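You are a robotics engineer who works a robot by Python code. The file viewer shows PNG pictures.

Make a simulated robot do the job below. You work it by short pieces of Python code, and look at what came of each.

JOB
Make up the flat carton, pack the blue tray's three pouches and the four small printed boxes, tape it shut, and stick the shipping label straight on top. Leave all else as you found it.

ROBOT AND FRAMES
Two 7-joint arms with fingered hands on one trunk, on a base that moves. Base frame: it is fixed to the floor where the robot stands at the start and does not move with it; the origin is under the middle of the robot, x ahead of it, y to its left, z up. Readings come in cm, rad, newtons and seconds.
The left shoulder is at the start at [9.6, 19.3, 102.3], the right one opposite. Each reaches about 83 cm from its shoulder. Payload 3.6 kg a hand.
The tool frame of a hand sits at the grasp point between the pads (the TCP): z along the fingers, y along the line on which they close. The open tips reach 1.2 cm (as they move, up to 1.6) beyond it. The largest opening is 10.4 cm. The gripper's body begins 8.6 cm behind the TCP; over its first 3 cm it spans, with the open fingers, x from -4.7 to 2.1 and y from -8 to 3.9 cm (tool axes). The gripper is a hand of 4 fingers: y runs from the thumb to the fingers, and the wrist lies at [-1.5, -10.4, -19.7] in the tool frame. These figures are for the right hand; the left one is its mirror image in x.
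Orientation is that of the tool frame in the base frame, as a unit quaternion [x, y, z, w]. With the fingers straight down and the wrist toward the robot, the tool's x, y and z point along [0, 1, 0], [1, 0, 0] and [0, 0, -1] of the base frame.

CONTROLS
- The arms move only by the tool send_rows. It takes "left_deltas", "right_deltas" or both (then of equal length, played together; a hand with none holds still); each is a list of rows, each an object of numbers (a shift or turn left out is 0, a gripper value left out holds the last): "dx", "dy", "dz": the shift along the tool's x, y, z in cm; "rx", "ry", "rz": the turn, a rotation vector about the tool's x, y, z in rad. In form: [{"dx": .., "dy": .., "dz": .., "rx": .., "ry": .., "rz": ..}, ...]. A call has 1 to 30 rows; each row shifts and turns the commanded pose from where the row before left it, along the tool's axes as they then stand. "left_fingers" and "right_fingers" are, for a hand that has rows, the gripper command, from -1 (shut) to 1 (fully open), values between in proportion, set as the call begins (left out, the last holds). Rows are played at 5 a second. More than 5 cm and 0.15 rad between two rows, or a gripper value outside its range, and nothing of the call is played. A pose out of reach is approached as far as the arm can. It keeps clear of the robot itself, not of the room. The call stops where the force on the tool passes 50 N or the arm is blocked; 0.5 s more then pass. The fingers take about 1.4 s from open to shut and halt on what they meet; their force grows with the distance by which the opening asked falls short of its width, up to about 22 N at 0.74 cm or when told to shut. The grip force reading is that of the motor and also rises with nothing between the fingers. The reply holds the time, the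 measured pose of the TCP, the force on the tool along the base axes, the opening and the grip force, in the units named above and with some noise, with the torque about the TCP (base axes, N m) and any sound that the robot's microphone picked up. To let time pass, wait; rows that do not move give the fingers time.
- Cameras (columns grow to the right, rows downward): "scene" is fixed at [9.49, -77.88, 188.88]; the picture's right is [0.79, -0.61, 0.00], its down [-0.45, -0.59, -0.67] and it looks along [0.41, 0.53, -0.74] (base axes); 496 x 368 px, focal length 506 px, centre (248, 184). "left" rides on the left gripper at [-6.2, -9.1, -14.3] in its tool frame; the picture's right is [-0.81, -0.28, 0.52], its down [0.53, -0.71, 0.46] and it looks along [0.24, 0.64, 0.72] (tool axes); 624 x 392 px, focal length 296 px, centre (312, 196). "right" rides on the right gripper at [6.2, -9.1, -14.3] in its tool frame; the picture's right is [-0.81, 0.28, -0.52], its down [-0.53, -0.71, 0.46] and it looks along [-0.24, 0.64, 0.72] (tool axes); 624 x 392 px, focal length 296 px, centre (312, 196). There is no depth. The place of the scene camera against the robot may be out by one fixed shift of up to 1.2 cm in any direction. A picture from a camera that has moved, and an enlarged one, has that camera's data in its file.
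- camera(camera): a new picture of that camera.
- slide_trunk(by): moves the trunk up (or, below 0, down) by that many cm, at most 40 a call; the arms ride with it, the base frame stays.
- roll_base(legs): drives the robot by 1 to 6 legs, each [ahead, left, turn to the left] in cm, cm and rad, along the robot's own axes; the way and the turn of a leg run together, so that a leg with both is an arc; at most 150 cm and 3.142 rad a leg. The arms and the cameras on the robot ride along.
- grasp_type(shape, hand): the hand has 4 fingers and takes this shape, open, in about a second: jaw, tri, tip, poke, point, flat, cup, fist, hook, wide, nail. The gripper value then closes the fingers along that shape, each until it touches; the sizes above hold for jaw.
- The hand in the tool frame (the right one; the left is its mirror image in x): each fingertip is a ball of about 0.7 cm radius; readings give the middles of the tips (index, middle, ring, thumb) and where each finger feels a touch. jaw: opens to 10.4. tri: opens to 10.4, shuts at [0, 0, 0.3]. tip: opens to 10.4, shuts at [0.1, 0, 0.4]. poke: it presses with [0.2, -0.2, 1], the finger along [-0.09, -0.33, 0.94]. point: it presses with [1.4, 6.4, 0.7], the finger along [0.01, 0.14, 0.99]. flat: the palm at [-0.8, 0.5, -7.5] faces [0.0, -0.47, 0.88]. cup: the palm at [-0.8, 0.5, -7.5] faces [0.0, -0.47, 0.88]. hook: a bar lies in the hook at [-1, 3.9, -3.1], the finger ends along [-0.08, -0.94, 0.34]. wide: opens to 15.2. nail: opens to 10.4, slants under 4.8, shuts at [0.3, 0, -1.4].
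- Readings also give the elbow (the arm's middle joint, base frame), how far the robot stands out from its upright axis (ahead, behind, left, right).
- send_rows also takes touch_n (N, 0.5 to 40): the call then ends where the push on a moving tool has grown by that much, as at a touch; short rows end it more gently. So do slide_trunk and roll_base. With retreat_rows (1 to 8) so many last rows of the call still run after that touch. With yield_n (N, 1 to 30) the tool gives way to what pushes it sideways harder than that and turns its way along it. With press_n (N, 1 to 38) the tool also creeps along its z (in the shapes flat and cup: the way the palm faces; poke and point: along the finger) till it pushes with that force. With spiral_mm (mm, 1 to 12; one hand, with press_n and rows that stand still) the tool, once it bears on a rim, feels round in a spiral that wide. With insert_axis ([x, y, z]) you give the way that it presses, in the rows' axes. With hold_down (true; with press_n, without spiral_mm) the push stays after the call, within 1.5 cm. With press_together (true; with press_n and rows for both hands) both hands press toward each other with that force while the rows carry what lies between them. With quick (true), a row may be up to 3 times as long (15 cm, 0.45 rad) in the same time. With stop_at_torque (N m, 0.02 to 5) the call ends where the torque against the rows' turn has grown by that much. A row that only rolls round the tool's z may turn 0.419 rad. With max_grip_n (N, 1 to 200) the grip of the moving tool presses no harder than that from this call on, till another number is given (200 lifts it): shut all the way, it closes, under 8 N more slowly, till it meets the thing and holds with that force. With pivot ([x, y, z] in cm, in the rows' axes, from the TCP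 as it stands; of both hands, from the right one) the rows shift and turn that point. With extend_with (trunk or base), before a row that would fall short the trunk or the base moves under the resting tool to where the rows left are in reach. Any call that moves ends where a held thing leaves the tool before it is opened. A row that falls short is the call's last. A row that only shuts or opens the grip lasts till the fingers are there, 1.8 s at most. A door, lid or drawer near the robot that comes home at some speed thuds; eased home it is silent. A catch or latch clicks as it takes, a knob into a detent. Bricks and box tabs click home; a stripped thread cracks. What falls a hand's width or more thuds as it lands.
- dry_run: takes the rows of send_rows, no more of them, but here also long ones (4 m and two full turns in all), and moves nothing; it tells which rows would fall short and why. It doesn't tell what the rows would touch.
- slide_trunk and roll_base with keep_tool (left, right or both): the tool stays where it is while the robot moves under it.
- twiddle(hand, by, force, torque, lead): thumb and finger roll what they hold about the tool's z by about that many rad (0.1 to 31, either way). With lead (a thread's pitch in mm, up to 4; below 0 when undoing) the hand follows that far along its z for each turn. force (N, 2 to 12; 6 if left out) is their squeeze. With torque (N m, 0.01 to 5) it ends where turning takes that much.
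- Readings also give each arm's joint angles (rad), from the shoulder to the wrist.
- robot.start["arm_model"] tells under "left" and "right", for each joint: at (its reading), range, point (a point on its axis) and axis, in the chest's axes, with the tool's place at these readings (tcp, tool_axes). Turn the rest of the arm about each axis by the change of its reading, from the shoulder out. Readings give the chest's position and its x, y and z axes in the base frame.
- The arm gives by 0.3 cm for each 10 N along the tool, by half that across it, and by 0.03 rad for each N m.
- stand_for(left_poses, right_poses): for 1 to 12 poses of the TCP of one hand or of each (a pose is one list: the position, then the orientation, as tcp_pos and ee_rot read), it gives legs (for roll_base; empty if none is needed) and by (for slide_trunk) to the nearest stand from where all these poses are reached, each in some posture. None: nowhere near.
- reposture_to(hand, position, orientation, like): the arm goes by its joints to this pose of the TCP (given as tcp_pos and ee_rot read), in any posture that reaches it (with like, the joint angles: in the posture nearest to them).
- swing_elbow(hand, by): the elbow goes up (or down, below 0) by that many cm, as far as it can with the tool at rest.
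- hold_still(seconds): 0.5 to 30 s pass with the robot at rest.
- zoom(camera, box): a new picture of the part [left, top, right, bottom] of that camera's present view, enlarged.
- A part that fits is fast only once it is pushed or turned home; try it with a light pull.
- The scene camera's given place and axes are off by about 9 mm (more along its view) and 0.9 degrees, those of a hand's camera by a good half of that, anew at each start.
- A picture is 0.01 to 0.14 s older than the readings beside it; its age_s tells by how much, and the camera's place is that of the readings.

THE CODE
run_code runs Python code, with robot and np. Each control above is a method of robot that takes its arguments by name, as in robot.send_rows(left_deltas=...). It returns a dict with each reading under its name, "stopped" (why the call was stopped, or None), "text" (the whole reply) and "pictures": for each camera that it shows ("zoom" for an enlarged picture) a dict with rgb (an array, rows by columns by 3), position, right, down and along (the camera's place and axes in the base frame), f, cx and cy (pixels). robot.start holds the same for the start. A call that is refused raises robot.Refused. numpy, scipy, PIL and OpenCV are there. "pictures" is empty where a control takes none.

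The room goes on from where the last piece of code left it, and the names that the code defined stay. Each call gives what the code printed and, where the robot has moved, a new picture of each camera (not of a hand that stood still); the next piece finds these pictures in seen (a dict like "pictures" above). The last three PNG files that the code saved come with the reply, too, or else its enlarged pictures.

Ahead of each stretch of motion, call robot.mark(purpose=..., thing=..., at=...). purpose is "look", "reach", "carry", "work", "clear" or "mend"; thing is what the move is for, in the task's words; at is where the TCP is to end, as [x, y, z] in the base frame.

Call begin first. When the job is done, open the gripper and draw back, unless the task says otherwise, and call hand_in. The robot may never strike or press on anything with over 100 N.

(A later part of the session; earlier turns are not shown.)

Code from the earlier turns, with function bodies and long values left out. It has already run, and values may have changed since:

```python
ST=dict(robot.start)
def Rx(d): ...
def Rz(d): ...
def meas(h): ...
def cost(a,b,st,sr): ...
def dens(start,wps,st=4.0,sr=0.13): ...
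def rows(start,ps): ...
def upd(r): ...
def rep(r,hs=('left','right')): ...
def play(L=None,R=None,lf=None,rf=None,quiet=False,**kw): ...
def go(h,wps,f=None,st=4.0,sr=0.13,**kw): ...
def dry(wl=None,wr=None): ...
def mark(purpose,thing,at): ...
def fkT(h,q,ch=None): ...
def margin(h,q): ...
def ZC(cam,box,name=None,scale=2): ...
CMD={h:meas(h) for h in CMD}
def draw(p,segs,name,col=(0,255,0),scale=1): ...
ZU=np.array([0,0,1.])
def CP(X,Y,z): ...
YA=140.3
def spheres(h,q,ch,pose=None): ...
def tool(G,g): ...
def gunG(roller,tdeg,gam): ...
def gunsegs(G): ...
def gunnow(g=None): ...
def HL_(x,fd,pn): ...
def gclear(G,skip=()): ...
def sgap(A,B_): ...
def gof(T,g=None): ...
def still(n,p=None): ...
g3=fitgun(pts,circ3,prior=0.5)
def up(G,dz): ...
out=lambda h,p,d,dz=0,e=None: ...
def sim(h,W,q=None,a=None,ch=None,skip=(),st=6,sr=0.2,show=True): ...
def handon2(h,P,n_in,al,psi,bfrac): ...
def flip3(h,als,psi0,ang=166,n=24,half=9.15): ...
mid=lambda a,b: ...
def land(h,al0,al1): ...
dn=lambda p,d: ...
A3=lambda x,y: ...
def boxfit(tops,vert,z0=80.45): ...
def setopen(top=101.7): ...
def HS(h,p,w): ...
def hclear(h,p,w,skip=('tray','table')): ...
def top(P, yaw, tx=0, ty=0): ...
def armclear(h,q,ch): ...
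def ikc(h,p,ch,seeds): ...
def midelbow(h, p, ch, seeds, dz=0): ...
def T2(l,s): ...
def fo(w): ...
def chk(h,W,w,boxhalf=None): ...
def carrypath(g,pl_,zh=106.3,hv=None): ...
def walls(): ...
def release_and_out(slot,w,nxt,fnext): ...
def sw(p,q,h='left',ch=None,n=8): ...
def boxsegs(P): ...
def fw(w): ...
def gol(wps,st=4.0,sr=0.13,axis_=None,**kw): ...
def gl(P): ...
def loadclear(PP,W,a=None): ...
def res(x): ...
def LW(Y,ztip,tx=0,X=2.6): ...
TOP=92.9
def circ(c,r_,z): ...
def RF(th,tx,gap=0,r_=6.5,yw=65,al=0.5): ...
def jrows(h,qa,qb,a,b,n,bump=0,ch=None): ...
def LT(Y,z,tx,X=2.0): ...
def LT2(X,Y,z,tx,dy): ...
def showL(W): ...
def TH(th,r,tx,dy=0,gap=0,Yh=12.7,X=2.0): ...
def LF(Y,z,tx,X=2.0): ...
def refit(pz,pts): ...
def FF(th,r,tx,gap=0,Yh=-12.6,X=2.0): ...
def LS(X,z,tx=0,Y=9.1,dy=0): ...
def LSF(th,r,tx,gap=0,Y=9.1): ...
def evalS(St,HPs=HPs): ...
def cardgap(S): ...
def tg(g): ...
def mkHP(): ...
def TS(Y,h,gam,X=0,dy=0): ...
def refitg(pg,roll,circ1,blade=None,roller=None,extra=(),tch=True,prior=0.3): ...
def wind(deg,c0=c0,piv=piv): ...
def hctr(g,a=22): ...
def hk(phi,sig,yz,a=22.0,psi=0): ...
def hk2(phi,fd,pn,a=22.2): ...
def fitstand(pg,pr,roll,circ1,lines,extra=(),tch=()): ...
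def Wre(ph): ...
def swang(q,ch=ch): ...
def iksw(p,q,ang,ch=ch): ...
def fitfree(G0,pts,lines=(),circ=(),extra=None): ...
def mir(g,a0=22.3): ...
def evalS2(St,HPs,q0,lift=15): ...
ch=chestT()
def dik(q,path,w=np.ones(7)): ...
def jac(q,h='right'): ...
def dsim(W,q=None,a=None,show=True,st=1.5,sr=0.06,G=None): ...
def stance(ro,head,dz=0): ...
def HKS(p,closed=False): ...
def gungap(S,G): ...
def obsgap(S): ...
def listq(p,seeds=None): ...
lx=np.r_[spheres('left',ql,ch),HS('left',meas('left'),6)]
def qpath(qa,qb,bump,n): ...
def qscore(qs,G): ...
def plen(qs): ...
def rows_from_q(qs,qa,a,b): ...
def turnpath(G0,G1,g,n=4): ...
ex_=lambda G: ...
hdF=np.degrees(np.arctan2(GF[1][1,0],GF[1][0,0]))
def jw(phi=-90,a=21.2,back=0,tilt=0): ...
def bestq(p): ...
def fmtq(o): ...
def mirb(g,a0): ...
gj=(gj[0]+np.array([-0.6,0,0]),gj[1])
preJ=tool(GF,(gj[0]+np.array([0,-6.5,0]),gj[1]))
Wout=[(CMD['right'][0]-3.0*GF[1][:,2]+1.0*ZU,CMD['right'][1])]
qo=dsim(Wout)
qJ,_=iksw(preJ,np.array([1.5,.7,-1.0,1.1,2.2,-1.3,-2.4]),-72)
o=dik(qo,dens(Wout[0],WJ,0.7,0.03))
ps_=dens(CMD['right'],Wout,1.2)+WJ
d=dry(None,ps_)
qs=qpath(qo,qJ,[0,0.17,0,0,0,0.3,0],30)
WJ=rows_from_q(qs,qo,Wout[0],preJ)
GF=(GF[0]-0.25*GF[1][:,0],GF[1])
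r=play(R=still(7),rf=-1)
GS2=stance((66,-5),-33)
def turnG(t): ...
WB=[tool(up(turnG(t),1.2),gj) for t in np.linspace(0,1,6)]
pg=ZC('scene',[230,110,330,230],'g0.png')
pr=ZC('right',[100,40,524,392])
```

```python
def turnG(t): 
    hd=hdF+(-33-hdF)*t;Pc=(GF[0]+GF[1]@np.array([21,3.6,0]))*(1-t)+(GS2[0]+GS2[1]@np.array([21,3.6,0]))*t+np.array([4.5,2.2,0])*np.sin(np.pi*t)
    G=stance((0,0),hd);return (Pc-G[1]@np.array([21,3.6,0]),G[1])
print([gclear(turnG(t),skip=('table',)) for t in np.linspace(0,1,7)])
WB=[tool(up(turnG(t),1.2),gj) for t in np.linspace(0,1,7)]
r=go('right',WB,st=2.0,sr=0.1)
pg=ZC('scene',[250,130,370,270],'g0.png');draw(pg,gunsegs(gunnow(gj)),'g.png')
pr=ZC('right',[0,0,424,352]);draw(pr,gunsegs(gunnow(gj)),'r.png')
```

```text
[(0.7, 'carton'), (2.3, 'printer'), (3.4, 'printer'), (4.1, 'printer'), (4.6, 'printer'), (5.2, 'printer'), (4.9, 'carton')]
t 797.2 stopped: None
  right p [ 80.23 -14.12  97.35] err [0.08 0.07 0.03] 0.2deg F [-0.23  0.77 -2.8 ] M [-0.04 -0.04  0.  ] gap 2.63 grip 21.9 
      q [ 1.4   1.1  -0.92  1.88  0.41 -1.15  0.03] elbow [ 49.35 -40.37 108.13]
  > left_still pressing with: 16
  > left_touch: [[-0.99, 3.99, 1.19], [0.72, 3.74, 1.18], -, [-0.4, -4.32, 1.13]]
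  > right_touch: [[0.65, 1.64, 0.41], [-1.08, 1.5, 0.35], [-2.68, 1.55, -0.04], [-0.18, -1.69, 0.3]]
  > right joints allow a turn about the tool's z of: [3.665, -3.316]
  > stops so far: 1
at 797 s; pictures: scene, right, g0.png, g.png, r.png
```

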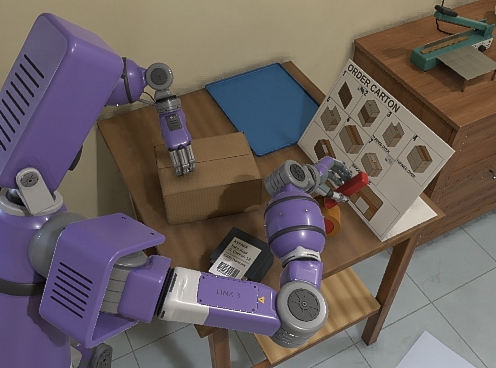

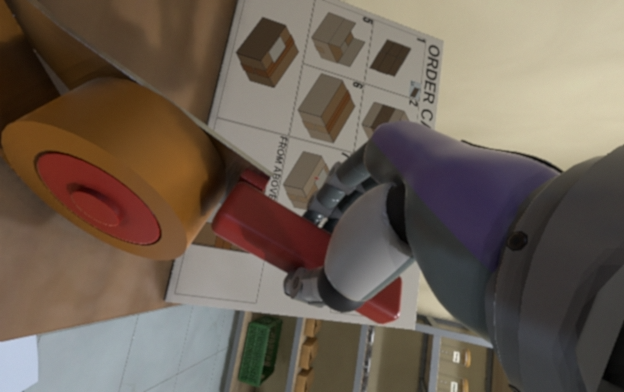

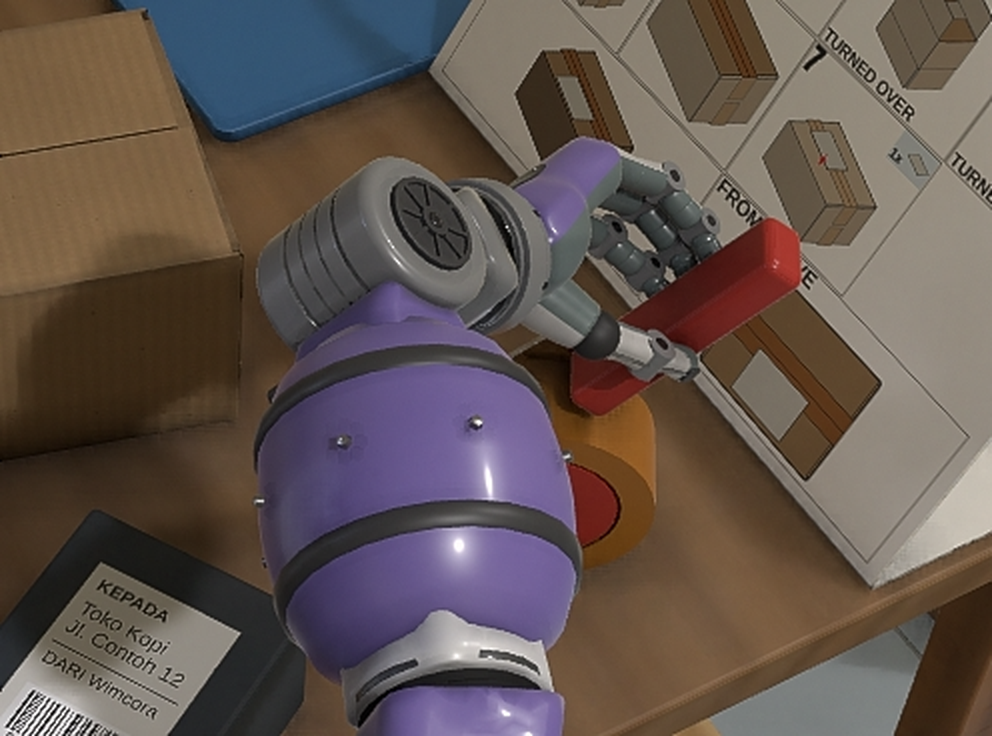

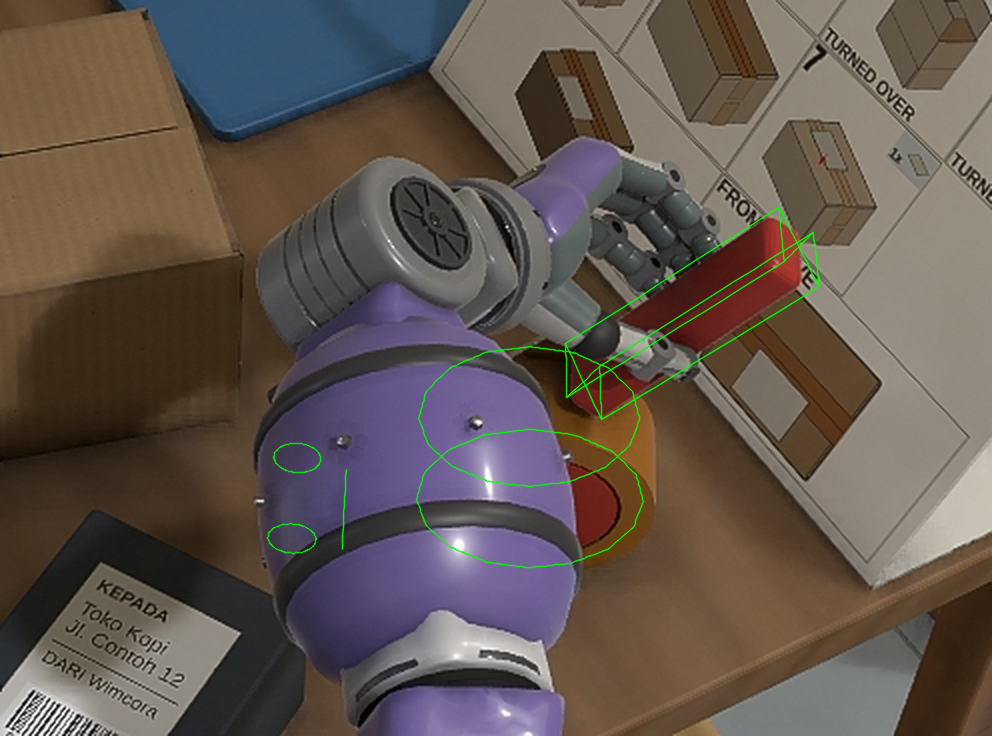

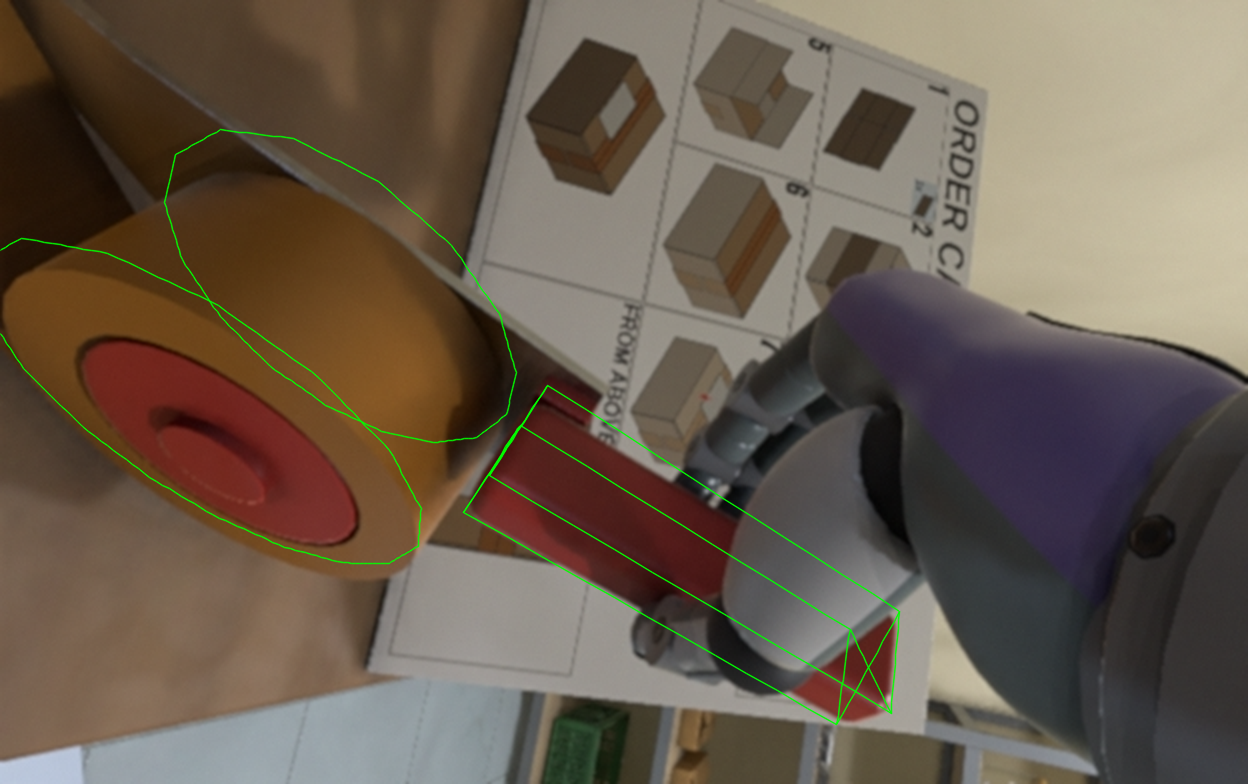

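```python
w=tool(GS2,gj);w=(w[0]+np.array([0,0,96.15-w[0][2]]),w[1])
r=go('right',[w],st=0.4,touch_n=5)
if ST['right_force'][2]>-1.5:
    CMD['right']=(meas('right')[0],w[1])
    r=play(R=still(4),rf=fo(7.5))
pg=ZC('scene',[250,130,370,270],'g0.png');draw(pg,gunsegs(GS2),'g.png')
pr=ZC('right',[0,0,424,352]);draw(pr,gunsegs(GS2),'r.png')
```

```text
t 798.2 stopped: None
  right p [ 80.24 -14.18  96.11] err [ 0.09  0.01 -0.04] 0.1deg F [-0.48 -0.18 -1.4 ] M [0.01 0.05 0.03] gap 2.63 grip 22.6 
      q [ 1.37  1.1  -0.92  1.87  0.39 -1.13  0.04] elbow [ 48.86 -40.72 108.08]
  > left_still pressing with: 16
  > left_touch: [[-0.94, 3.97, 1.22], [0.6, 3.7, 1.23], -, [-0.36, -4.16, 1.05]]
  > right_touch: [[0.6, 1.64, 0.44], [-1.1, 1.49, 0.4], [-2.69, 1.48, 0.09], [-0.13, -1.8, 0.35]]
  > right joints allow a turn about the tool's z of: [3.665, -3.316]
  > stops so far: 1
t 800.7 stopped: None
  right p [ 80.09 -14.15  96.22] err [-0.15  0.03  0.11] 0.1deg F [-1.   -0.68  0.3 ] M [-0.02 -0.01 -0.02] gap 7.44 grip 0.0 
      q [ 1.37  1.1  -0.92  1.87  0.39 -1.13  0.04] elbow [ 48.86 -40.72 108.08]
  > left_mean force: [-0.23, -0.21, 15.61]
  > left_still pressing with: 16
  > left_touch: [[-0.99, 3.8, 1.19], [0.75, 3.55, 1.17], -, [-0.43, -4.14, 1.15]]
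  > right_mean force: [0.03, 0.05, -0.43]
  > right joints allow a turn about the tool's z of: [3.665, -3.316]
  > stops so far: 1
at 801 s; pictures: scene, right, g0.png, g.png, r.png
```

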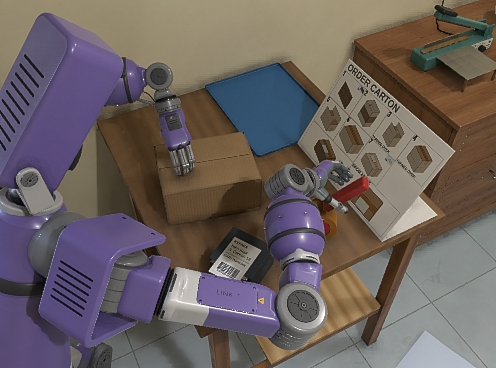

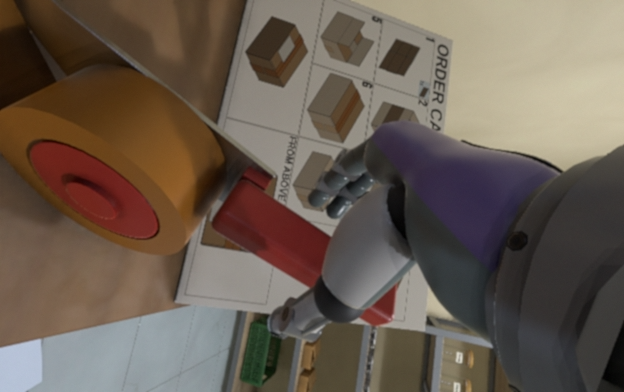

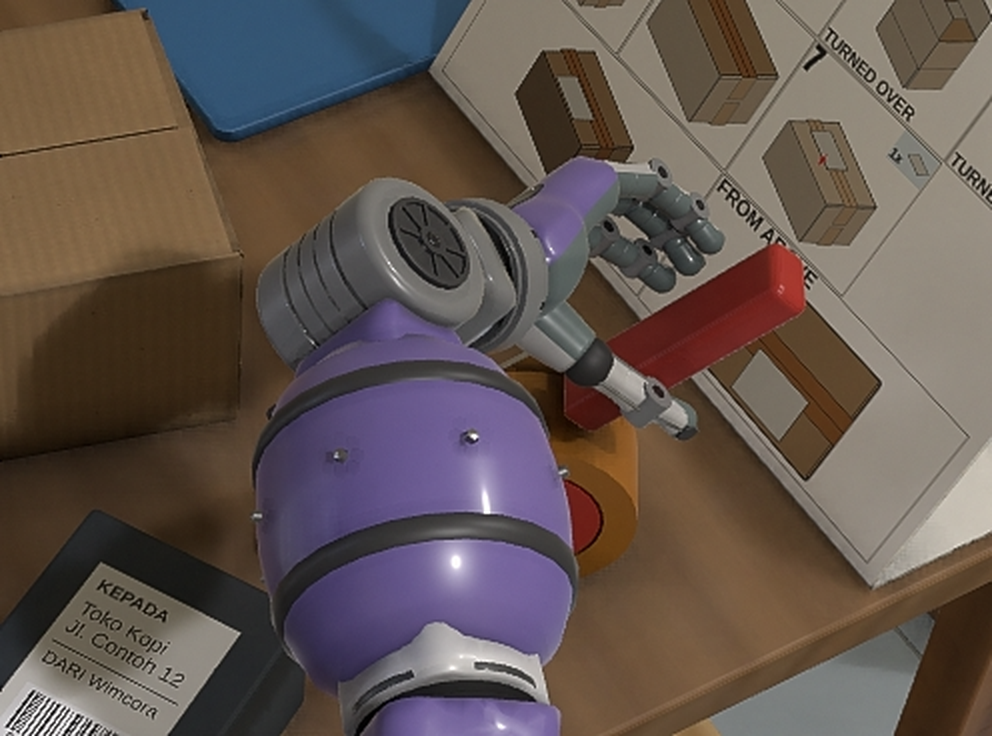

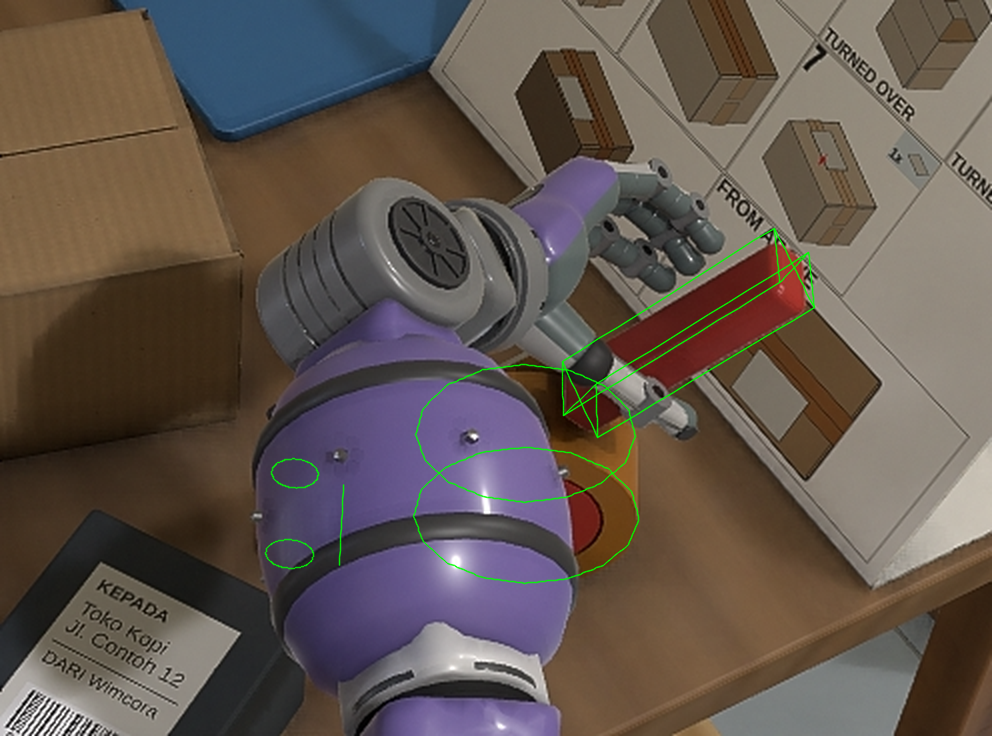

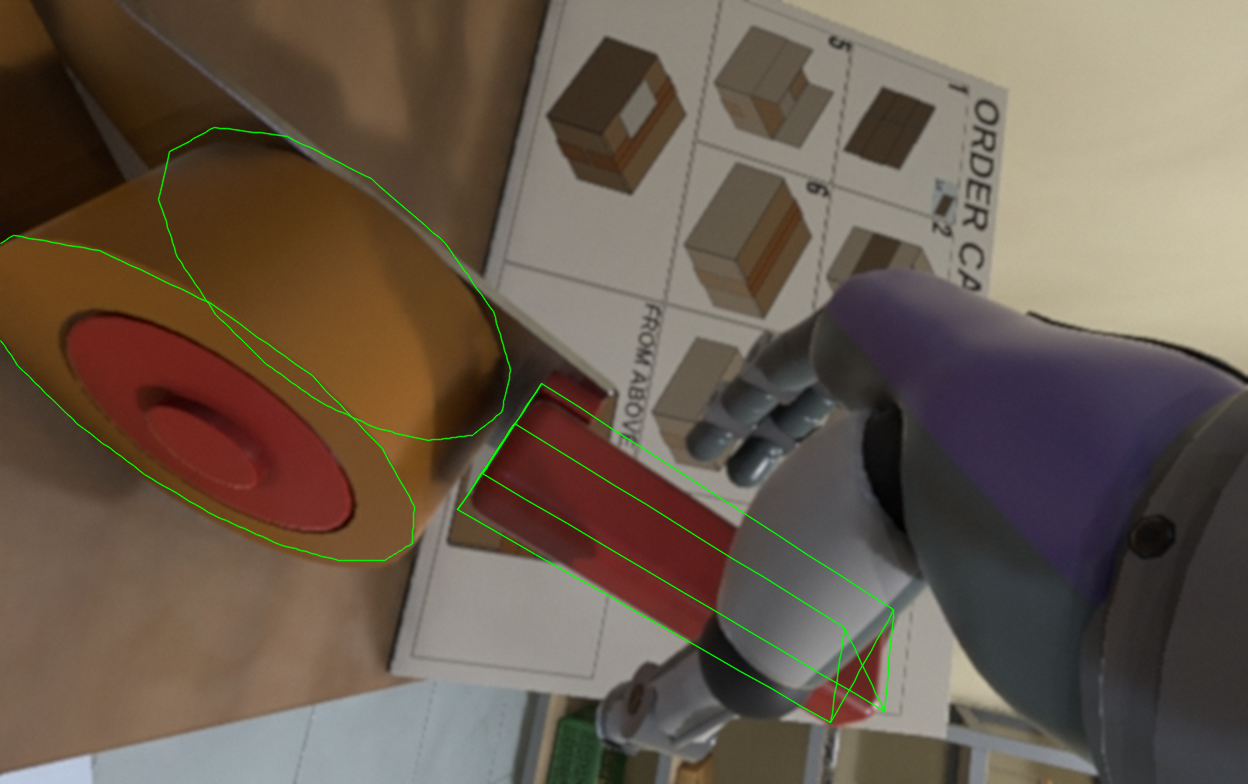

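```python
ex_=lambda G:[0.5*(G[0][2]-81.3),0.5*((G[0]+G[1]@np.array([10.5,5.95,0]))[2]-85.5),8*G[1][2,2]]
GF=fitfree(GS2,[(pg,(789,276),(29.2,3.6,0)),(pr,(208,422),(10.5,5.95,-2.55))],
   lines=[(pg,[(640,322),(770,247)],((16.4,2.7,1.45),(29.4,2.7,1.45))),(pg,[(675,386),(797,316)],((16.4,4.5,-1.45),(29.4,4.5,-1.45))),(pr,[(480,515),(695,640)],((16.4,4.5,-1.45),(29.4,4.5,-1.45))),(pr,[(590,432),(730,524)],((16.4,2.7,1.45),(29.4,2.7,1.45)))],
   circ=[(pg,[(638,505),(600,565)],(10.5,5.95,-2.55,5.4)),(pr,[(370,567),(200,505),(20,355),(415,530)],(10.5,5.95,-2.55,5.4))],extra=ex_)
print(GF[0],np.degrees(np.arctan2(GF[1][1,0],GF[1][0,0])))
qn=np.array(ST['right_joint angles'])
Wout=[(CMD['right'][0]-4.5*GF[1][:,1]-0.5*GF[1][:,2],CMD['right'][1])];qo=dsim(Wout)
preC=tool(GF,hk2(52,9.5,7.0,23.5))
WC=[tool(GF,hk2(55,5.0,6.9,23.2)),tool(GF,hk2(55,3.0,6.0,23.0)),tool(GF,hk2(55,2.8,2.1,22.6)),tool(GF,hk2(55,3.7,1.9,22.6))]
a=preC
for w in WC: print(min(gungap(HKS(p),GF) for p in dens(a,[w],0.5)),obsgap(HKS(w)),cardgap(HKS(w)));a=w
print(gungap(HS('right',preC,10.4),GF))
for ang in(-20,-30,-40):
    qC,_=iksw(preC,np.array([.97,.56,.19,.88,2.28,-1.27,.74]),ang);print(ang,qC.round(2),armclear('right',qC,ch));dsim(WC[-1:],qC,preC)
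```

```text
res [ 0.07  0.01  0.1   0.16  0.06 -0.05 -0.03 -0.02 -0.08  0.06 -0.04  0.01  0.14  0.05  0.11  0.04  0.03  0.06 -0.02 -0.    0.08]
[66.33 -4.55 81.27] -35.73540512369548
   [ 77. -13.  99.] [ 1.4  1.1 -0.9  2.   0.4 -1.3  0.1] e0.0 m0.51 (16.9, 'printer') (11.4, 'printer', 18) elb [ 49. -40. 109.]
(0.5, 0, 14) (7.5, 'table') 8.4
(0.3, 0, 14) (7.3, 'table') 7.9
(0.1, 0, 14) (9.0, 'table') 10.7
(-0.1, 0, 11) (9.5, 'table') 11.4
(0.3, 0, 6)
-20 [ 0.75  0.52  0.51  1.07  2.12 -1.25  0.83] (10.3, 'printer')
   [ 79. -13. 101.] [ 0.9  0.5  0.4  1.1  2.1 -1.2  0.9] e0.0 m0.76 (6.4, 'printer') (9.2, 'table', 14) elb [ 42. -31.  92.]
-30 [ 0.71  0.6   0.38  1.07  2.29 -1.17  0.77] (11.4, 'printer')
   [ 79. -13. 101.] [ 0.8  0.5  0.3  1.1  2.2 -1.1  0.8] e0.0 m0.59 (7.5, 'printer') (9.2, 'table', 14) elb [ 42. -33.  93.]
-40 [ 0.68  0.68  0.25  1.07  2.46 -1.11  0.7 ] (12.5, 'printer')
   [ 79. -13. 101.] [ 0.8  0.6  0.1  1.1  2.4 -1.   0.7] e0.0 m0.41 (8.5, 'printer') (9.2, 'table', 14) elb [ 42. -35.  94.]
at 801 s; pictures: none, as the robot has not moved
```

```python
def hk2(phi,fd,pn,a=22.2,tl=13):
    R_=Rx(phi-58)@Rz(tl)@Rx(58);return (np.array([a,3.6,0])-R_@HL_(-1,fd,pn),R_)
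def HKS(p,closed=False):
    S=[]
    for x,tp in((0.8,(3.4,-1.6)),(-1.0,(3.75,-1.0)),(-2.77,(3.2,-1.55))):
        d_=tp[0]-3.75;e_=tp[1]+1.0
        S+=[(x,3.56+d_*.5,-6.9+e_*.5,1.0),(x,5.1+d_*.7,-5.4+e_*.7,0.9),(x,6.6+d_,-3.8+e_,0.95),(x,5.7+d_,-1.65+e_,0.85),(x,*tp,0.75)] if not closed else [(x,3.56,-6.9,1.05),(x,3.4,-4.5,0.95),(x,3.0,-2.6,0.95),(x,0.8,-2.2,0.85),(x,-0.8,-3.5,0.78)]
    S+=[(1.5,-2.5,-9,1.9),(3,0.5,-7.6,1.3),(4.2,2.6,-5.9,1.0),(5,4.8,-4.2,0.8)]
    for x in(0.8,-1.1,-3):
        for fd in(1.5,-1,-3.5,-6): S.append((*(HL_(x,fd,-1.6)),1.6))
    S+=[(-1.5,-6,-14,3.9),(-1.5,-10.4,-19.7,5.2),(6.2,-9.1,-14.3,2.3),(3.5,-7.8,-14.3,1.2)]
    S=np.array(S);return np.c_[S[:,:3]@p[1].T+p[0],S[:,3]]
preC=tool(GF,hk2(52,11.5,7.5,23.5,9))
WC=[tool(GF,hk2(58,5.0,7.6,23.2,9)),tool(GF,hk2(58,2.3,6.6,23.0,9)),tool(GF,hk2(58,2.3,2.1,22.5,9)),tool(GF,hk2(58,3.5,1.95,22.5,9))]
a=preC
for w in WC: print(min(gungap(HKS(p),GF) for p in dens(a,[w],0.5)),obsgap(HKS(w)),cardgap(HKS(w)));a=w
print(gungap(HS('right',preC,10.4),GF))
qC,_=iksw(preC,np.array([.75,.56,.4,1.05,2.28,-1.2,.77]),-28)
def qscore2(qs,G,w=7.5):
    o=[]
    for q in qs:
        p=fkT('right',q,ch)[:2];S=np.r_[HS('right',p,w),spheres('right',q,ch)[:11]];o.append((gungap(S,G)[0],cardgap(S),obsgap(S)[0],sgap(S,lx),10*margin('right',q)+3))
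    return np.array(o).min(0)
res_=[]
for b1 in(-0.15,0,0.15):
  for b2 in(0,0.15,0.3):
    for b4 in(0,0.2,0.4):
      for b6 in(-0.3,0):
        qs=qpath(qo,qC,[b1,b2,0,b4,0,b6,0],14);s=qscore2(qs,GF);res_.append((round(min(s.min(),2.0),1),-round(plen([qo]+qs)),(b1,b2,b4,b6),s.round(1).tolist()))
for x in sorted(res_,reverse=True)[:6]:print(x)
```

```text
(1.1, 1, 13) (7.0, 'table') 7.7
(0.8, 1, 13) (6.7, 'table') 7.0
(0.4, 1, 11) (8.6, 'table') 10.6
(-0.1, 0, 4) (9.3, 'table') 11.4
(1.7, 0, 6)
(np.float64(1.2), -35, (0.15, 0.3, 0.4, -0.3), [1.2, 13.9, 9.8, 23.9, 7.5])
(np.float64(1.1), -36, (0, 0.3, 0.4, -0.3), [1.1, 13.9, 9.8, 23.7, 7.5])
(np.float64(1.0), -33, (-0.15, 0.3, 0.4, 0), [1.0, 13.9, 6.4, 23.4, 7.6])
(np.float64(0.9), -36, (0.15, 0.15, 0.4, -0.3), [0.9, 13.9, 9.8, 22.3, 7.5])
(np.float64(0.8), -39, (0, 0.15, 0.4, -0.3), [0.8, 13.9, 8.5, 21.1, 7.5])
(np.float64(0.8), -44, (0.15, 0, 0.4, -0.3), [0.8, 13.9, 8.8, 16.8, 7.5])
at 801 s; pictures: none, as the robot has not moved
```

```python
preC=tool(GF,hk2(45,13.5,8.5,24.0,9));qC,_=iksw(preC,qC,-28);print(qC.round(2),gungap(HS('right',preC,10.4),GF))
res_=[]
for b1 in(-0.15,0,0.15):
  for b2 in(0,0.15,0.3):
    for b4 in(0,0.2,0.4):
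      for b6 in(-0.3,0):
        qs=qpath(qo,qC,[b1,b2,0,b4,0,b6,0],14);s=qscore2(qs,GF);res_.append((round(min(s.min(),2.2),1),-round(plen([qo]+qs)),(b1,b2,b4,b6),s.round(1).tolist()))
res_=sorted(res_,reverse=True)
for x in res_[:4]:print(x)
b=res_[0][2];qs=qpath(qo,qC,[b[0],b[1],0,b[2],0,b[3],0],26);WJ=rows_from_q(qs,qo,Wout[0],preC);print(max(cost(a,b_,5,0.15) for a,b_ in zip(Wout+WJ[:-1],WJ)))
o=dik(qo,dens(Wout[0],WJ,0.7,0.03));print(o[-1].round(2),qscore2(o[1::3],GF))
qe=dsim(WC,o[-1],preC)
g_act=g3;dsim([tool(up(GF,3),hk2(25,1.5,1.8)),TS(-19,-2,118,-8,-12)]+mkHP()[:4],qe,WC[-1]);g_act=gj
```

```text
[ 0.54  0.56  0.59  1.32  2.1  -1.13  0.91] (3.9, 0, 6)
(np.float64(2.2), -29, (0.15, 0.3, 0.2, 0), [2.2, 15.8, 11.1, 23.9, 8.2])
(2.2, -35, (0, 0.3, 0.4, 0), [2.5, 15.8, 11.1, 23.1, 6.9])
(2.2, -37, (0.15, 0.3, 0.4, -0.3), [3.0, 15.8, 11.1, 23.5, 6.9])
(2.2, -38, (0, 0.3, 0.4, -0.3), [2.7, 15.8, 10.6, 23.3, 6.9])
1.217073236005907
[ 0.35  0.93  0.16  1.31  2.85 -0.86  0.5 ] [ 1.4  15.8  11.4  23.2   3.09]
   [ 81. -17.  97.] [ 1.2  0.7 -0.2  0.4  2.7 -1.4  0.4] e0.0 m0.02 (10.4, 'table') (6.9, 'table', 15) elb [ 49. -33. 100.]
   [ 82. -14.  97.] [ 1.2  0.6 -0.3  0.3  2.7 -1.4  0.4] e0.0 m0.19 (8.5, 'table') (6.7, 'table', 16) elb [ 50. -30. 100.]
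   [ 79. -12. 100.] [ 0.9  0.7 -0.2  0.9  2.7 -1.1  0.5] e0.0 m0.14 (8.5, 'table') (7.4, 'table', 16) elb [ 45. -36.  97.]
   [ 78. -13. 101.] [ 0.9  0.8 -0.1  1.   2.7 -1.1  0.5] e0.0 m0.12 (9.7, 'table') (9.3, 'table', 17) elb [ 44. -37.  97.]
   [ 82. -11. 102.] [ 0.8  1.1 -0.4  1.6  2.7  0.   0.9] e0.0 m0.12 (10.2, 'table') (9.7, 'table', 17) elb [ 44. -44. 103.]
   [ 87.  -0. 112.] [ 2.3  1.  -2.1  1.5  2.8  0.4  1.3] e0.0 m0.05 (12.9, 'printer') (12.5, 'printer', 17) elb [ 53. -36. 120.]
   [ 84.  12. 113.] [ 2.2  0.7 -2.   1.3  2.6  0.3  1.3] e0.0 m0.07 (15.9, 'carton') (15.5, 'carton', 17) elb [ 55. -29. 119.]
   [ 83.  12. 109.] [ 2.1  0.8 -1.9  1.4  2.6  0.3  1.4] e0.0 m0.25 (12.7, 'carton') (12.3, 'carton', 17) elb [ 55. -29. 117.]
   [ 82.  13. 116.] [ 2.3  0.8 -2.1  1.5  2.8  0.4  1.3] e0.0 m0.10 (13.7, 'carton') (13.3, 'carton', 17) elb [ 54. -29. 122.]
   [ 78.  14. 117.] [ 2.4  0.8 -2.1  1.6  2.8  0.5  1.2] e0.0 m0.03 (17.9, 'carton') (17.5, 'carton', 17) elb [ 54. -30. 124.]
at 801 s; pictures: none, as the robot has not moved
```

```python
Wout=[(CMD['right'][0]-5.5*GF[1][:,1]-0.7*GF[1][:,2],CMD['right'][1])];qo=dsim(Wout)
qs=qpath(qo,qC,[0.15,0.3,0,0.25,0,0,0],16);WJ=rows_from_q(qs,qo,Wout[0],preC)
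ps_=dens(CMD['right'],Wout,2.0)+dens(Wout[0],WJ,4.5,0.145);print(len(ps_),min(gungap(HS('right',p,7.5),GF) for p in dens(Wout[0],WJ,0.5,0.03)))
d=robot.dry_run(right_deltas=rows(CMD['right'],Wout+WJ));print(d['text'])
if 'every row' in d['text']:
    ps_=dens(CMD['right'],Wout,2.0)+rows_from_q(qpath(qo,qC,[0.15,0.3,0,0.25,0,0,0],35),qo,Wout[0],preC);print(max(cost(a,b_,5,0.15) for a,b_ in zip([CMD['right']]+ps_[:-1],ps_)))
    r=play(R=ps_)
    r=upd(robot.grasp_type(shape='hook',hand='right'));rep(r,['right'])
print(swang(np.array(ST['right_joint angles'])))
pg=ZC('scene',[250,130,370,270],'g0.png');draw(pg,gunsegs(GF),'g.png')
pr=ZC('right',[0,0,624,392]);draw(pr,gunsegs(GF),'r.png')
```

```text
[ 76. -12. 100.] [ 1.4  1.1 -0.9  2.   0.4 -1.3  0.1] e0.0 m0.48 (16.9, 'printer') (11.6, 'printer', 18) elb [ 49. -40. 109.]
34 (1.8, 0, 7)
every row is in reach
right fingertips at the last pose, as now bent (base frame): [[73.8, -34.9, 97.2], [73.0, -33.9, 96.1], [72.1, -33.4, 94.8], [65.9, -36.1, 101.3]]
0.9344529276853801
t 809.4 stopped: None
  right p [ 74.49 -23.58  98.81] err [-0.22 -0.15  0.07] 0.4deg F [ 0.36 -0.95 -0.3 ] M [ 0.   -0.01  0.02] gap 7.44 grip 0.0 
      q [ 0.41  0.74  0.38  1.33  2.45 -0.96  0.74] elbow [ 35.68 -42.39  94.24]
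  > left_still pressing with: 16
  > left_touch: [[-1.02, 3.76, 1.21], [0.69, 3.63, 1.23], -, [-0.34, -4.2, 1.07]]
  > right joints allow a turn about the tool's z of: [1.222, -1.571]
  > stops so far: 1
t 811.0 stopped: None
  right p [ 74.5  -23.55  98.79] err [-0.21 -0.12  0.05] 0.4deg F [ 0.38 -0.44  0.2 ] M [ 0.04 -0.01 -0.01] gap 4.0 grip 0.1 
      q [ 0.41  0.74  0.38  1.33  2.45 -0.96  0.74] elbow [ 35.68 -42.39  94.24]
  > left_still pressing with: 16
  > left_touch: [[-0.94, 4.2, 1.22], [0.68, 3.59, 1.24], -, [-0.36, -4.24, 1.09]]
  > stops so far: 1
-48.49300617104124
at 811 s; pictures: scene, right, g0.png, g.png, r.png
```

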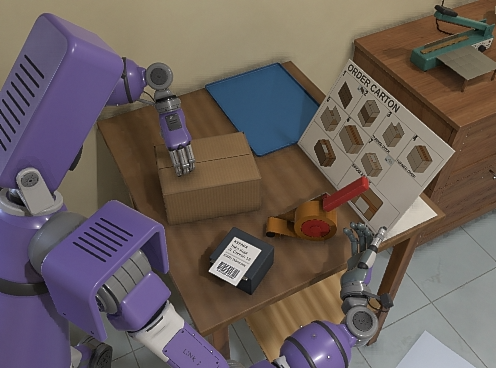

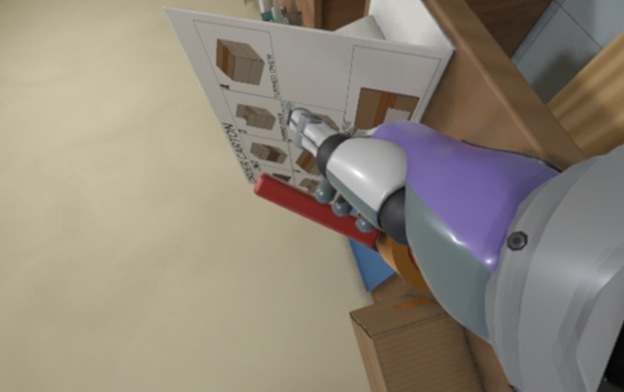

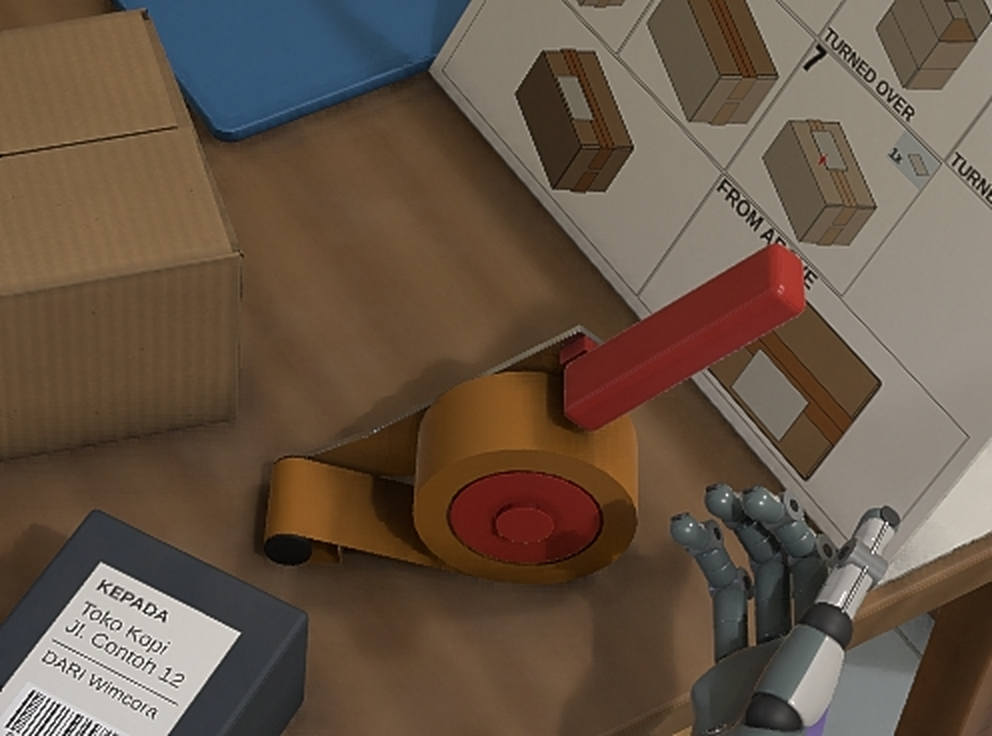

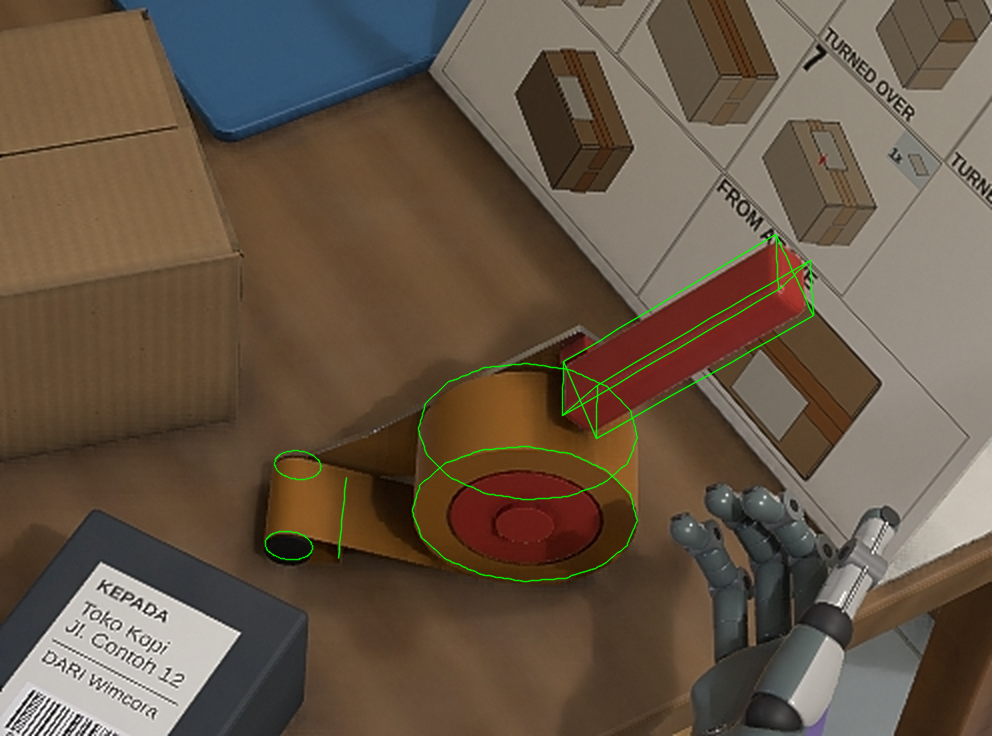

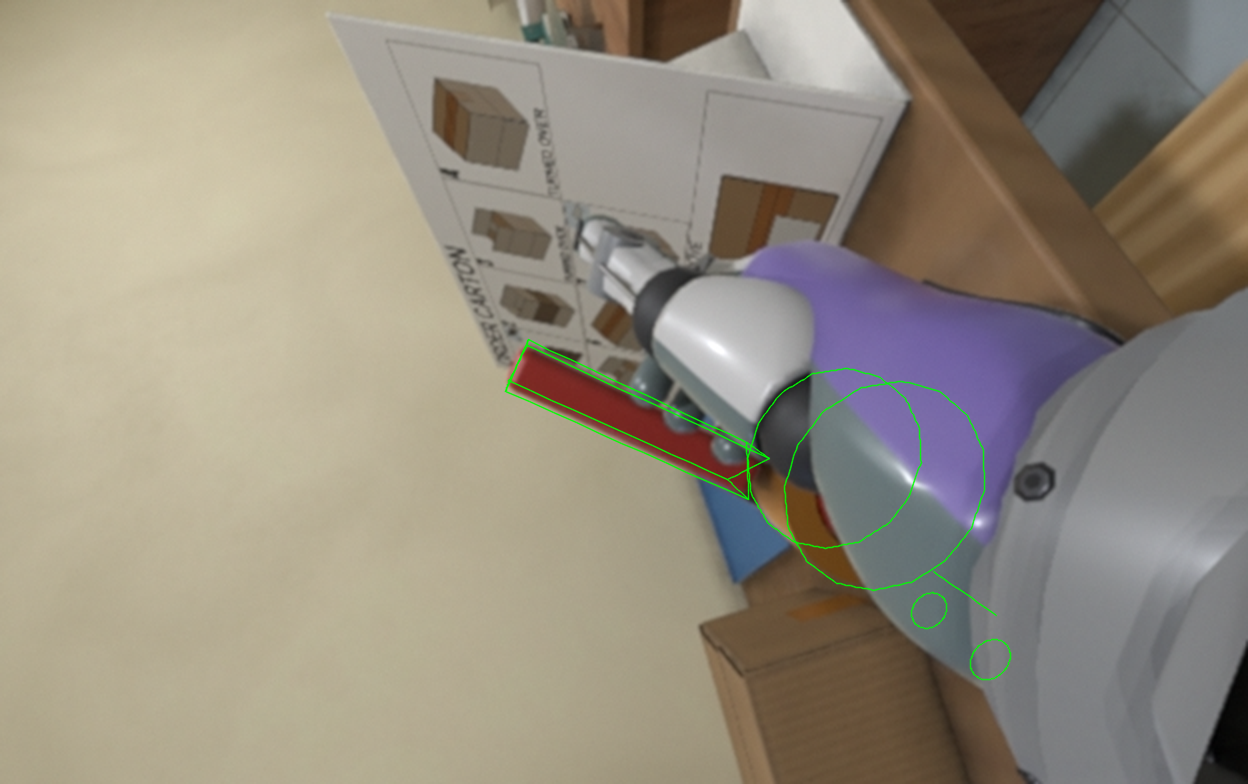

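```python
qn=np.array(ST['right_joint angles'])
g_act=g3;HP3=mkHP();g_act=gj
Gc=gof(WC[-1],g3);print('gun after closing, if the hand stays',Gc[0].round(1),(Gc[1][:,2]).round(2),gclear(Gc))
for ang in(None,-28):
    q=qn if ang is None else iksw(CMD['right'],qn,ang)[0];print(ang,fkT('right',q,ch)[2][3].round(1))
    qe=dsim(WC,q)
    lift=(WC[-1][0]+6*ZU,WC[-1][1])
    dsim([lift,tool(gunG(CP(-9,-20,TOP-2),YA-25,118),g3)]+HP3,qe,WC[-1])
```

```text
gun after closing, if the hand stays [66.4 -9.8 78.7] [-0.1   0.91  0.41] (-3.3, 'table')
None [ 35.8 -42.7  94.7]
   [ 81. -17.  97.] [ 1.2  0.6  0.1  0.4  2.4 -1.4  0.4] e0.0 m0.37 (10.4, 'printer') (6.9, 'table', 15) elb [ 49. -32.  99.]
   [ 82. -14.  97.] [ 1.2  0.6  0.   0.3  2.4 -1.4  0.4] e0.0 m0.30 (8.5, 'table') (6.7, 'table', 16) elb [ 50. -30. 100.]
   [ 79. -12. 100.] [ 0.9  0.6  0.1  0.9  2.4 -1.1  0.6] e0.0 m0.45 (8.4, 'printer') (7.4, 'table', 16) elb [ 45. -33.  95.]
   [ 78. -13. 101.] [ 0.9  0.6  0.1  1.   2.4 -1.1  0.6] e0.0 m0.44 (8.8, 'printer') (9.3, 'table', 17) elb [ 44. -34.  95.]
   [ 78. -13. 107.] [ 0.8  0.7  0.1  1.2  2.4 -1.   0.8] e0.0 m0.44 (9.3, 'printer') (10.5, 'table', 17) elb [ 44. -36.  96.]
   [ 87.  -4. 112.] [ 2.5  0.9 -2.5  1.6  2.9  0.7  1.5] e2.2 m0.00 (11.1, 'printer') (14.7, 'table', 17) elb [ 52. -36. 123.]
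   [ 84.  12. 113.] [ 2.4  0.7 -2.3  1.3  2.4  0.4  1.8] e1.6 m-0.00 (15.9, 'carton') (15.5, 'carton', 17) elb [ 55. -27. 123.]
   [ 83.  12. 109.] [ 2.3  0.7 -2.3  1.4  2.4  0.5  1.8] e0.0 m0.26 (12.7, 'carton') (12.3, 'carton', 17) elb [ 55. -27. 121.]
   [ 82.  13. 116.] [ 2.5  0.7 -2.4  1.5  2.6  0.4  1.7] e0.0 m0.19 (13.7, 'carton') (13.3, 'carton', 17) elb [ 54. -27. 126.]
   [ 78.  14. 117.] [ 2.6  0.6 -2.5  1.6  2.7  0.6  1.5] e0.0 m0.10 (17.9, 'carton') (17.5, 'carton', 17) elb [ 53. -27. 128.]
   [ 67.  17. 119.] [ 2.7  0.5 -2.5  1.9  2.9  1.   1.3] e0.3 m0.01 (17.8, 'carton') (17.6, 'carton', 17) elb [ 51. -24. 132.]
   [ 56.  20. 119.] [ 0.7  1.4 -0.1  2.4  2.6  0.8 -0.5] e33.2 m0.00 (9.3, 'printer') (16.3, 'carton', 17) elb [ 43. -49. 112.]
   [ 45.  23. 118.] [ 1.4  0.3 -1.2  2.3  2.6  1.3 -0.5] e7.5 m0.08 (7.3, 'label') (14.8, 'carton', 17) elb [ 50. -18. 100.]
   [ 34.  26. 115.] [ 1.4  0.1 -1.5  2.2  2.3  1.4 -0.7] e0.0 m0.25 (5.7, 'label') (14.9, 'carton', 17) elb [ 46. -11.  99.]
   [ 28.  28. 111.] [ 1.4 -0.  -1.7  2.1  2.1  1.5 -0.7] e0.0 m0.33 (5.4, 'label') (17.5, 'carton', 17) elb [43. -9. 98.]
   [ 27.  28. 105.] [ 1.4  0.  -1.8  2.   2.   1.4 -0.6] e0.0 m0.38 (3.8, 'label') (15.7, 'carton', 14) elb [ 43. -10.  96.]
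   [ 33.  26. 109.] [ 1.4  0.1 -1.7  2.1  2.1  1.4 -0.5] e0.0 m0.42 (3.7, 'label') (13.9, 'carton', 16) elb [ 45. -13.  97.]
-28 [ 36.1 -37.9  91.6]
   [ 81. -17.  97.] [ 1.2  0.6  0.3  0.4  2.1 -1.5  0.5] e0.0 m0.37 (9.5, 'printer') (6.9, 'table', 15) elb [ 49. -31.  99.]
   [ 82. -14.  97.] [ 1.2  0.6  0.3  0.3  2.1 -1.5  0.4] e0.0 m0.30 (8.5, 'table') (6.7, 'table', 16) elb [ 50. -29. 100.]
   [ 79. -12. 100.] [ 1.   0.5  0.4  0.9  2.1 -1.3  0.7] e0.0 m0.61 (6.3, 'printer') (7.4, 'table', 16) elb [ 44. -30.  94.]
   [ 78. -13. 101.] [ 0.9  0.5  0.4  1.   2.1 -1.3  0.7] e0.0 m0.75 (6.7, 'printer') (9.3, 'table', 17) elb [ 43. -31.  93.]
   [ 78. -13. 107.] [ 0.9  0.5  0.4  1.2  2.1 -1.2  0.9] e0.0 m0.76 (7.1, 'printer') (10.5, 'table', 17) elb [ 43. -32.  94.]
   [ 87.  -4. 112.] [ 1.1  0.4  0.1  1.7  0.3 -0.8  2.4] e0.0 m0.65 (3.7, 'label') (14.7, 'table', 17) elb [ 46. -25.  95.]
   [ 84.  12. 113.] [ 1.3  0.4 -0.3  1.3  0.8 -0.6  2. ] e0.0 m0.67 (3.8, 'label') (15.5, 'carton', 17) elb [ 50. -22.  99.]
   [ 83.  12. 109.] [ 1.3  0.4 -0.3  1.4  0.7 -0.6  2. ] e0.0 m0.76 (5.0, 'label') (12.3, 'carton', 17) elb [ 48. -22.  98.]
   [ 82.  13. 116.] [ 1.3  0.4 -0.2  1.5  0.7 -0.7  2.1] e0.0 m0.75 (5.2, 'label') (13.3, 'carton', 17) elb [ 50. -21.  99.]
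   [ 78.  14. 117.] [ 1.3  0.3 -0.2  1.6  0.5 -0.8  2.1] e0.0 m0.73 (5.2, 'label') (17.5, 'carton', 17) elb [ 49. -21.  98.]
   [ 67.  17. 119.] [ 1.1  0.2 -0.3  1.9  0.2 -0.9  2.2] e0.0 m0.56 (1.7, 'label') (17.6, 'carton', 17) elb [ 45. -19.  94.]
   [ 56.  20. 119.] [ 1.   0.1 -0.5  2.2 -0.1 -0.9  2.1] e0.0 m0.34 (0.9, 'label') (16.3, 'carton', 17) elb [ 40. -17.  91.]
   [ 45.  23. 118.] [ 0.9 -0.  -0.8  2.3 -0.5 -0.9  2. ] e0.0 m0.26 (1.3, 'label') (14.8, 'carton', 17) elb [ 35. -15.  89.]
   [ 34.  26. 115.] [ 0.8 -0.1 -1.1  2.2 -0.9 -0.8  2. ] e0.0 m0.25 (4.3, 'table') (14.9, 'carton', 17) elb [ 29. -14.  88.]
   [ 28.  28. 111.] [ 0.7 -0.1 -1.2  2.1 -1.2 -0.8  2. ] e0.0 m0.28 (6.5, 'table') (17.5, 'carton', 17) elb [ 27. -15.  87.]
   [ 27.  28. 105.] [ 0.7 -0.  -1.3  2.  -1.5 -0.7  2.3] e0.0 m0.31 (6.3, 'table') (15.7, 'carton', 14) elb [ 28. -18.  87.]
   [ 33.  26. 109.] [ 0.7 -0.  -1.1  2.1 -1.2 -0.7  2.2] e0.0 m0.37 (6.3, 'table') (13.9, 'carton', 16) elb [ 28. -18.  87.]
at 811 s; pictures: none, as the robot has not moved
```

```python
r=upd(robot.swing_elbow(hand='right',by=-3.0));rep(r,['right']);print(swang(np.array(ST['right_joint angles'])))
WC=[tool(GF,hk2(55,5.0,7.6,23.2,9)),tool(GF,hk2(56,2.2,6.4,23.0,9)),tool(GF,hk2(57,2.2,3.5,22.7,9))]
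mark('reach','tape gun',tool(GF,hk2(58,3.5,1.95,22.5,9))[0])
r=go('right',WC,st=1.5)
pg=ZC('scene',[290,150,390,260],'g0.png');draw(pg,gunsegs(GF),'g.png')
pr=ZC('right',[150,60,520,330]);draw(pr,gunsegs(GF),'r.png')
```

```text
t 812.1 stopped: None
  right p [ 74.48 -23.56  98.84] err [-0.22 -0.13  0.1 ] 0.4deg F [ 0.23 -0.16  0.2 ] M [-0.03  0.    0.  ] gap 4.0 grip 0.0 
      q [ 0.51  0.59  0.56  1.33  2.15 -1.1   0.89] elbow [ 35.69 -38.75  91.69]
  > left_still pressing with: 16
  > left_touch: [[-1.05, 4.04, 1.2], [0.67, 3.73, 1.22], -, [-0.38, -4.23, 1.23]]
  > stops so far: 1
-31.520787582088783
t 814.8 stopped: None
  right p [ 80.05 -12.91  99.46] err [ 0.11 -0.02 -0.03] 0.1deg F [-0.43 -0.48  0.3 ] M [-0.    0.02  0.01] gap 4.0 grip 0.0 
      q [ 1.    0.5   0.33  0.84  2.11 -1.27  0.66] elbow [ 45.59 -30.27  94.62]
  > left_still pressing with: 16
  > left_touch: [[-1.01, 4.02, 1.23], [0.7, 3.68, 1.17], -, [-0.43, -4.24, 1.25]]
  > right joints allow a turn about the tool's z of: [0.524, -0.873]
  > stops so far: 1
at 815 s; pictures: scene, right, g0.png, g.png, r.png
```

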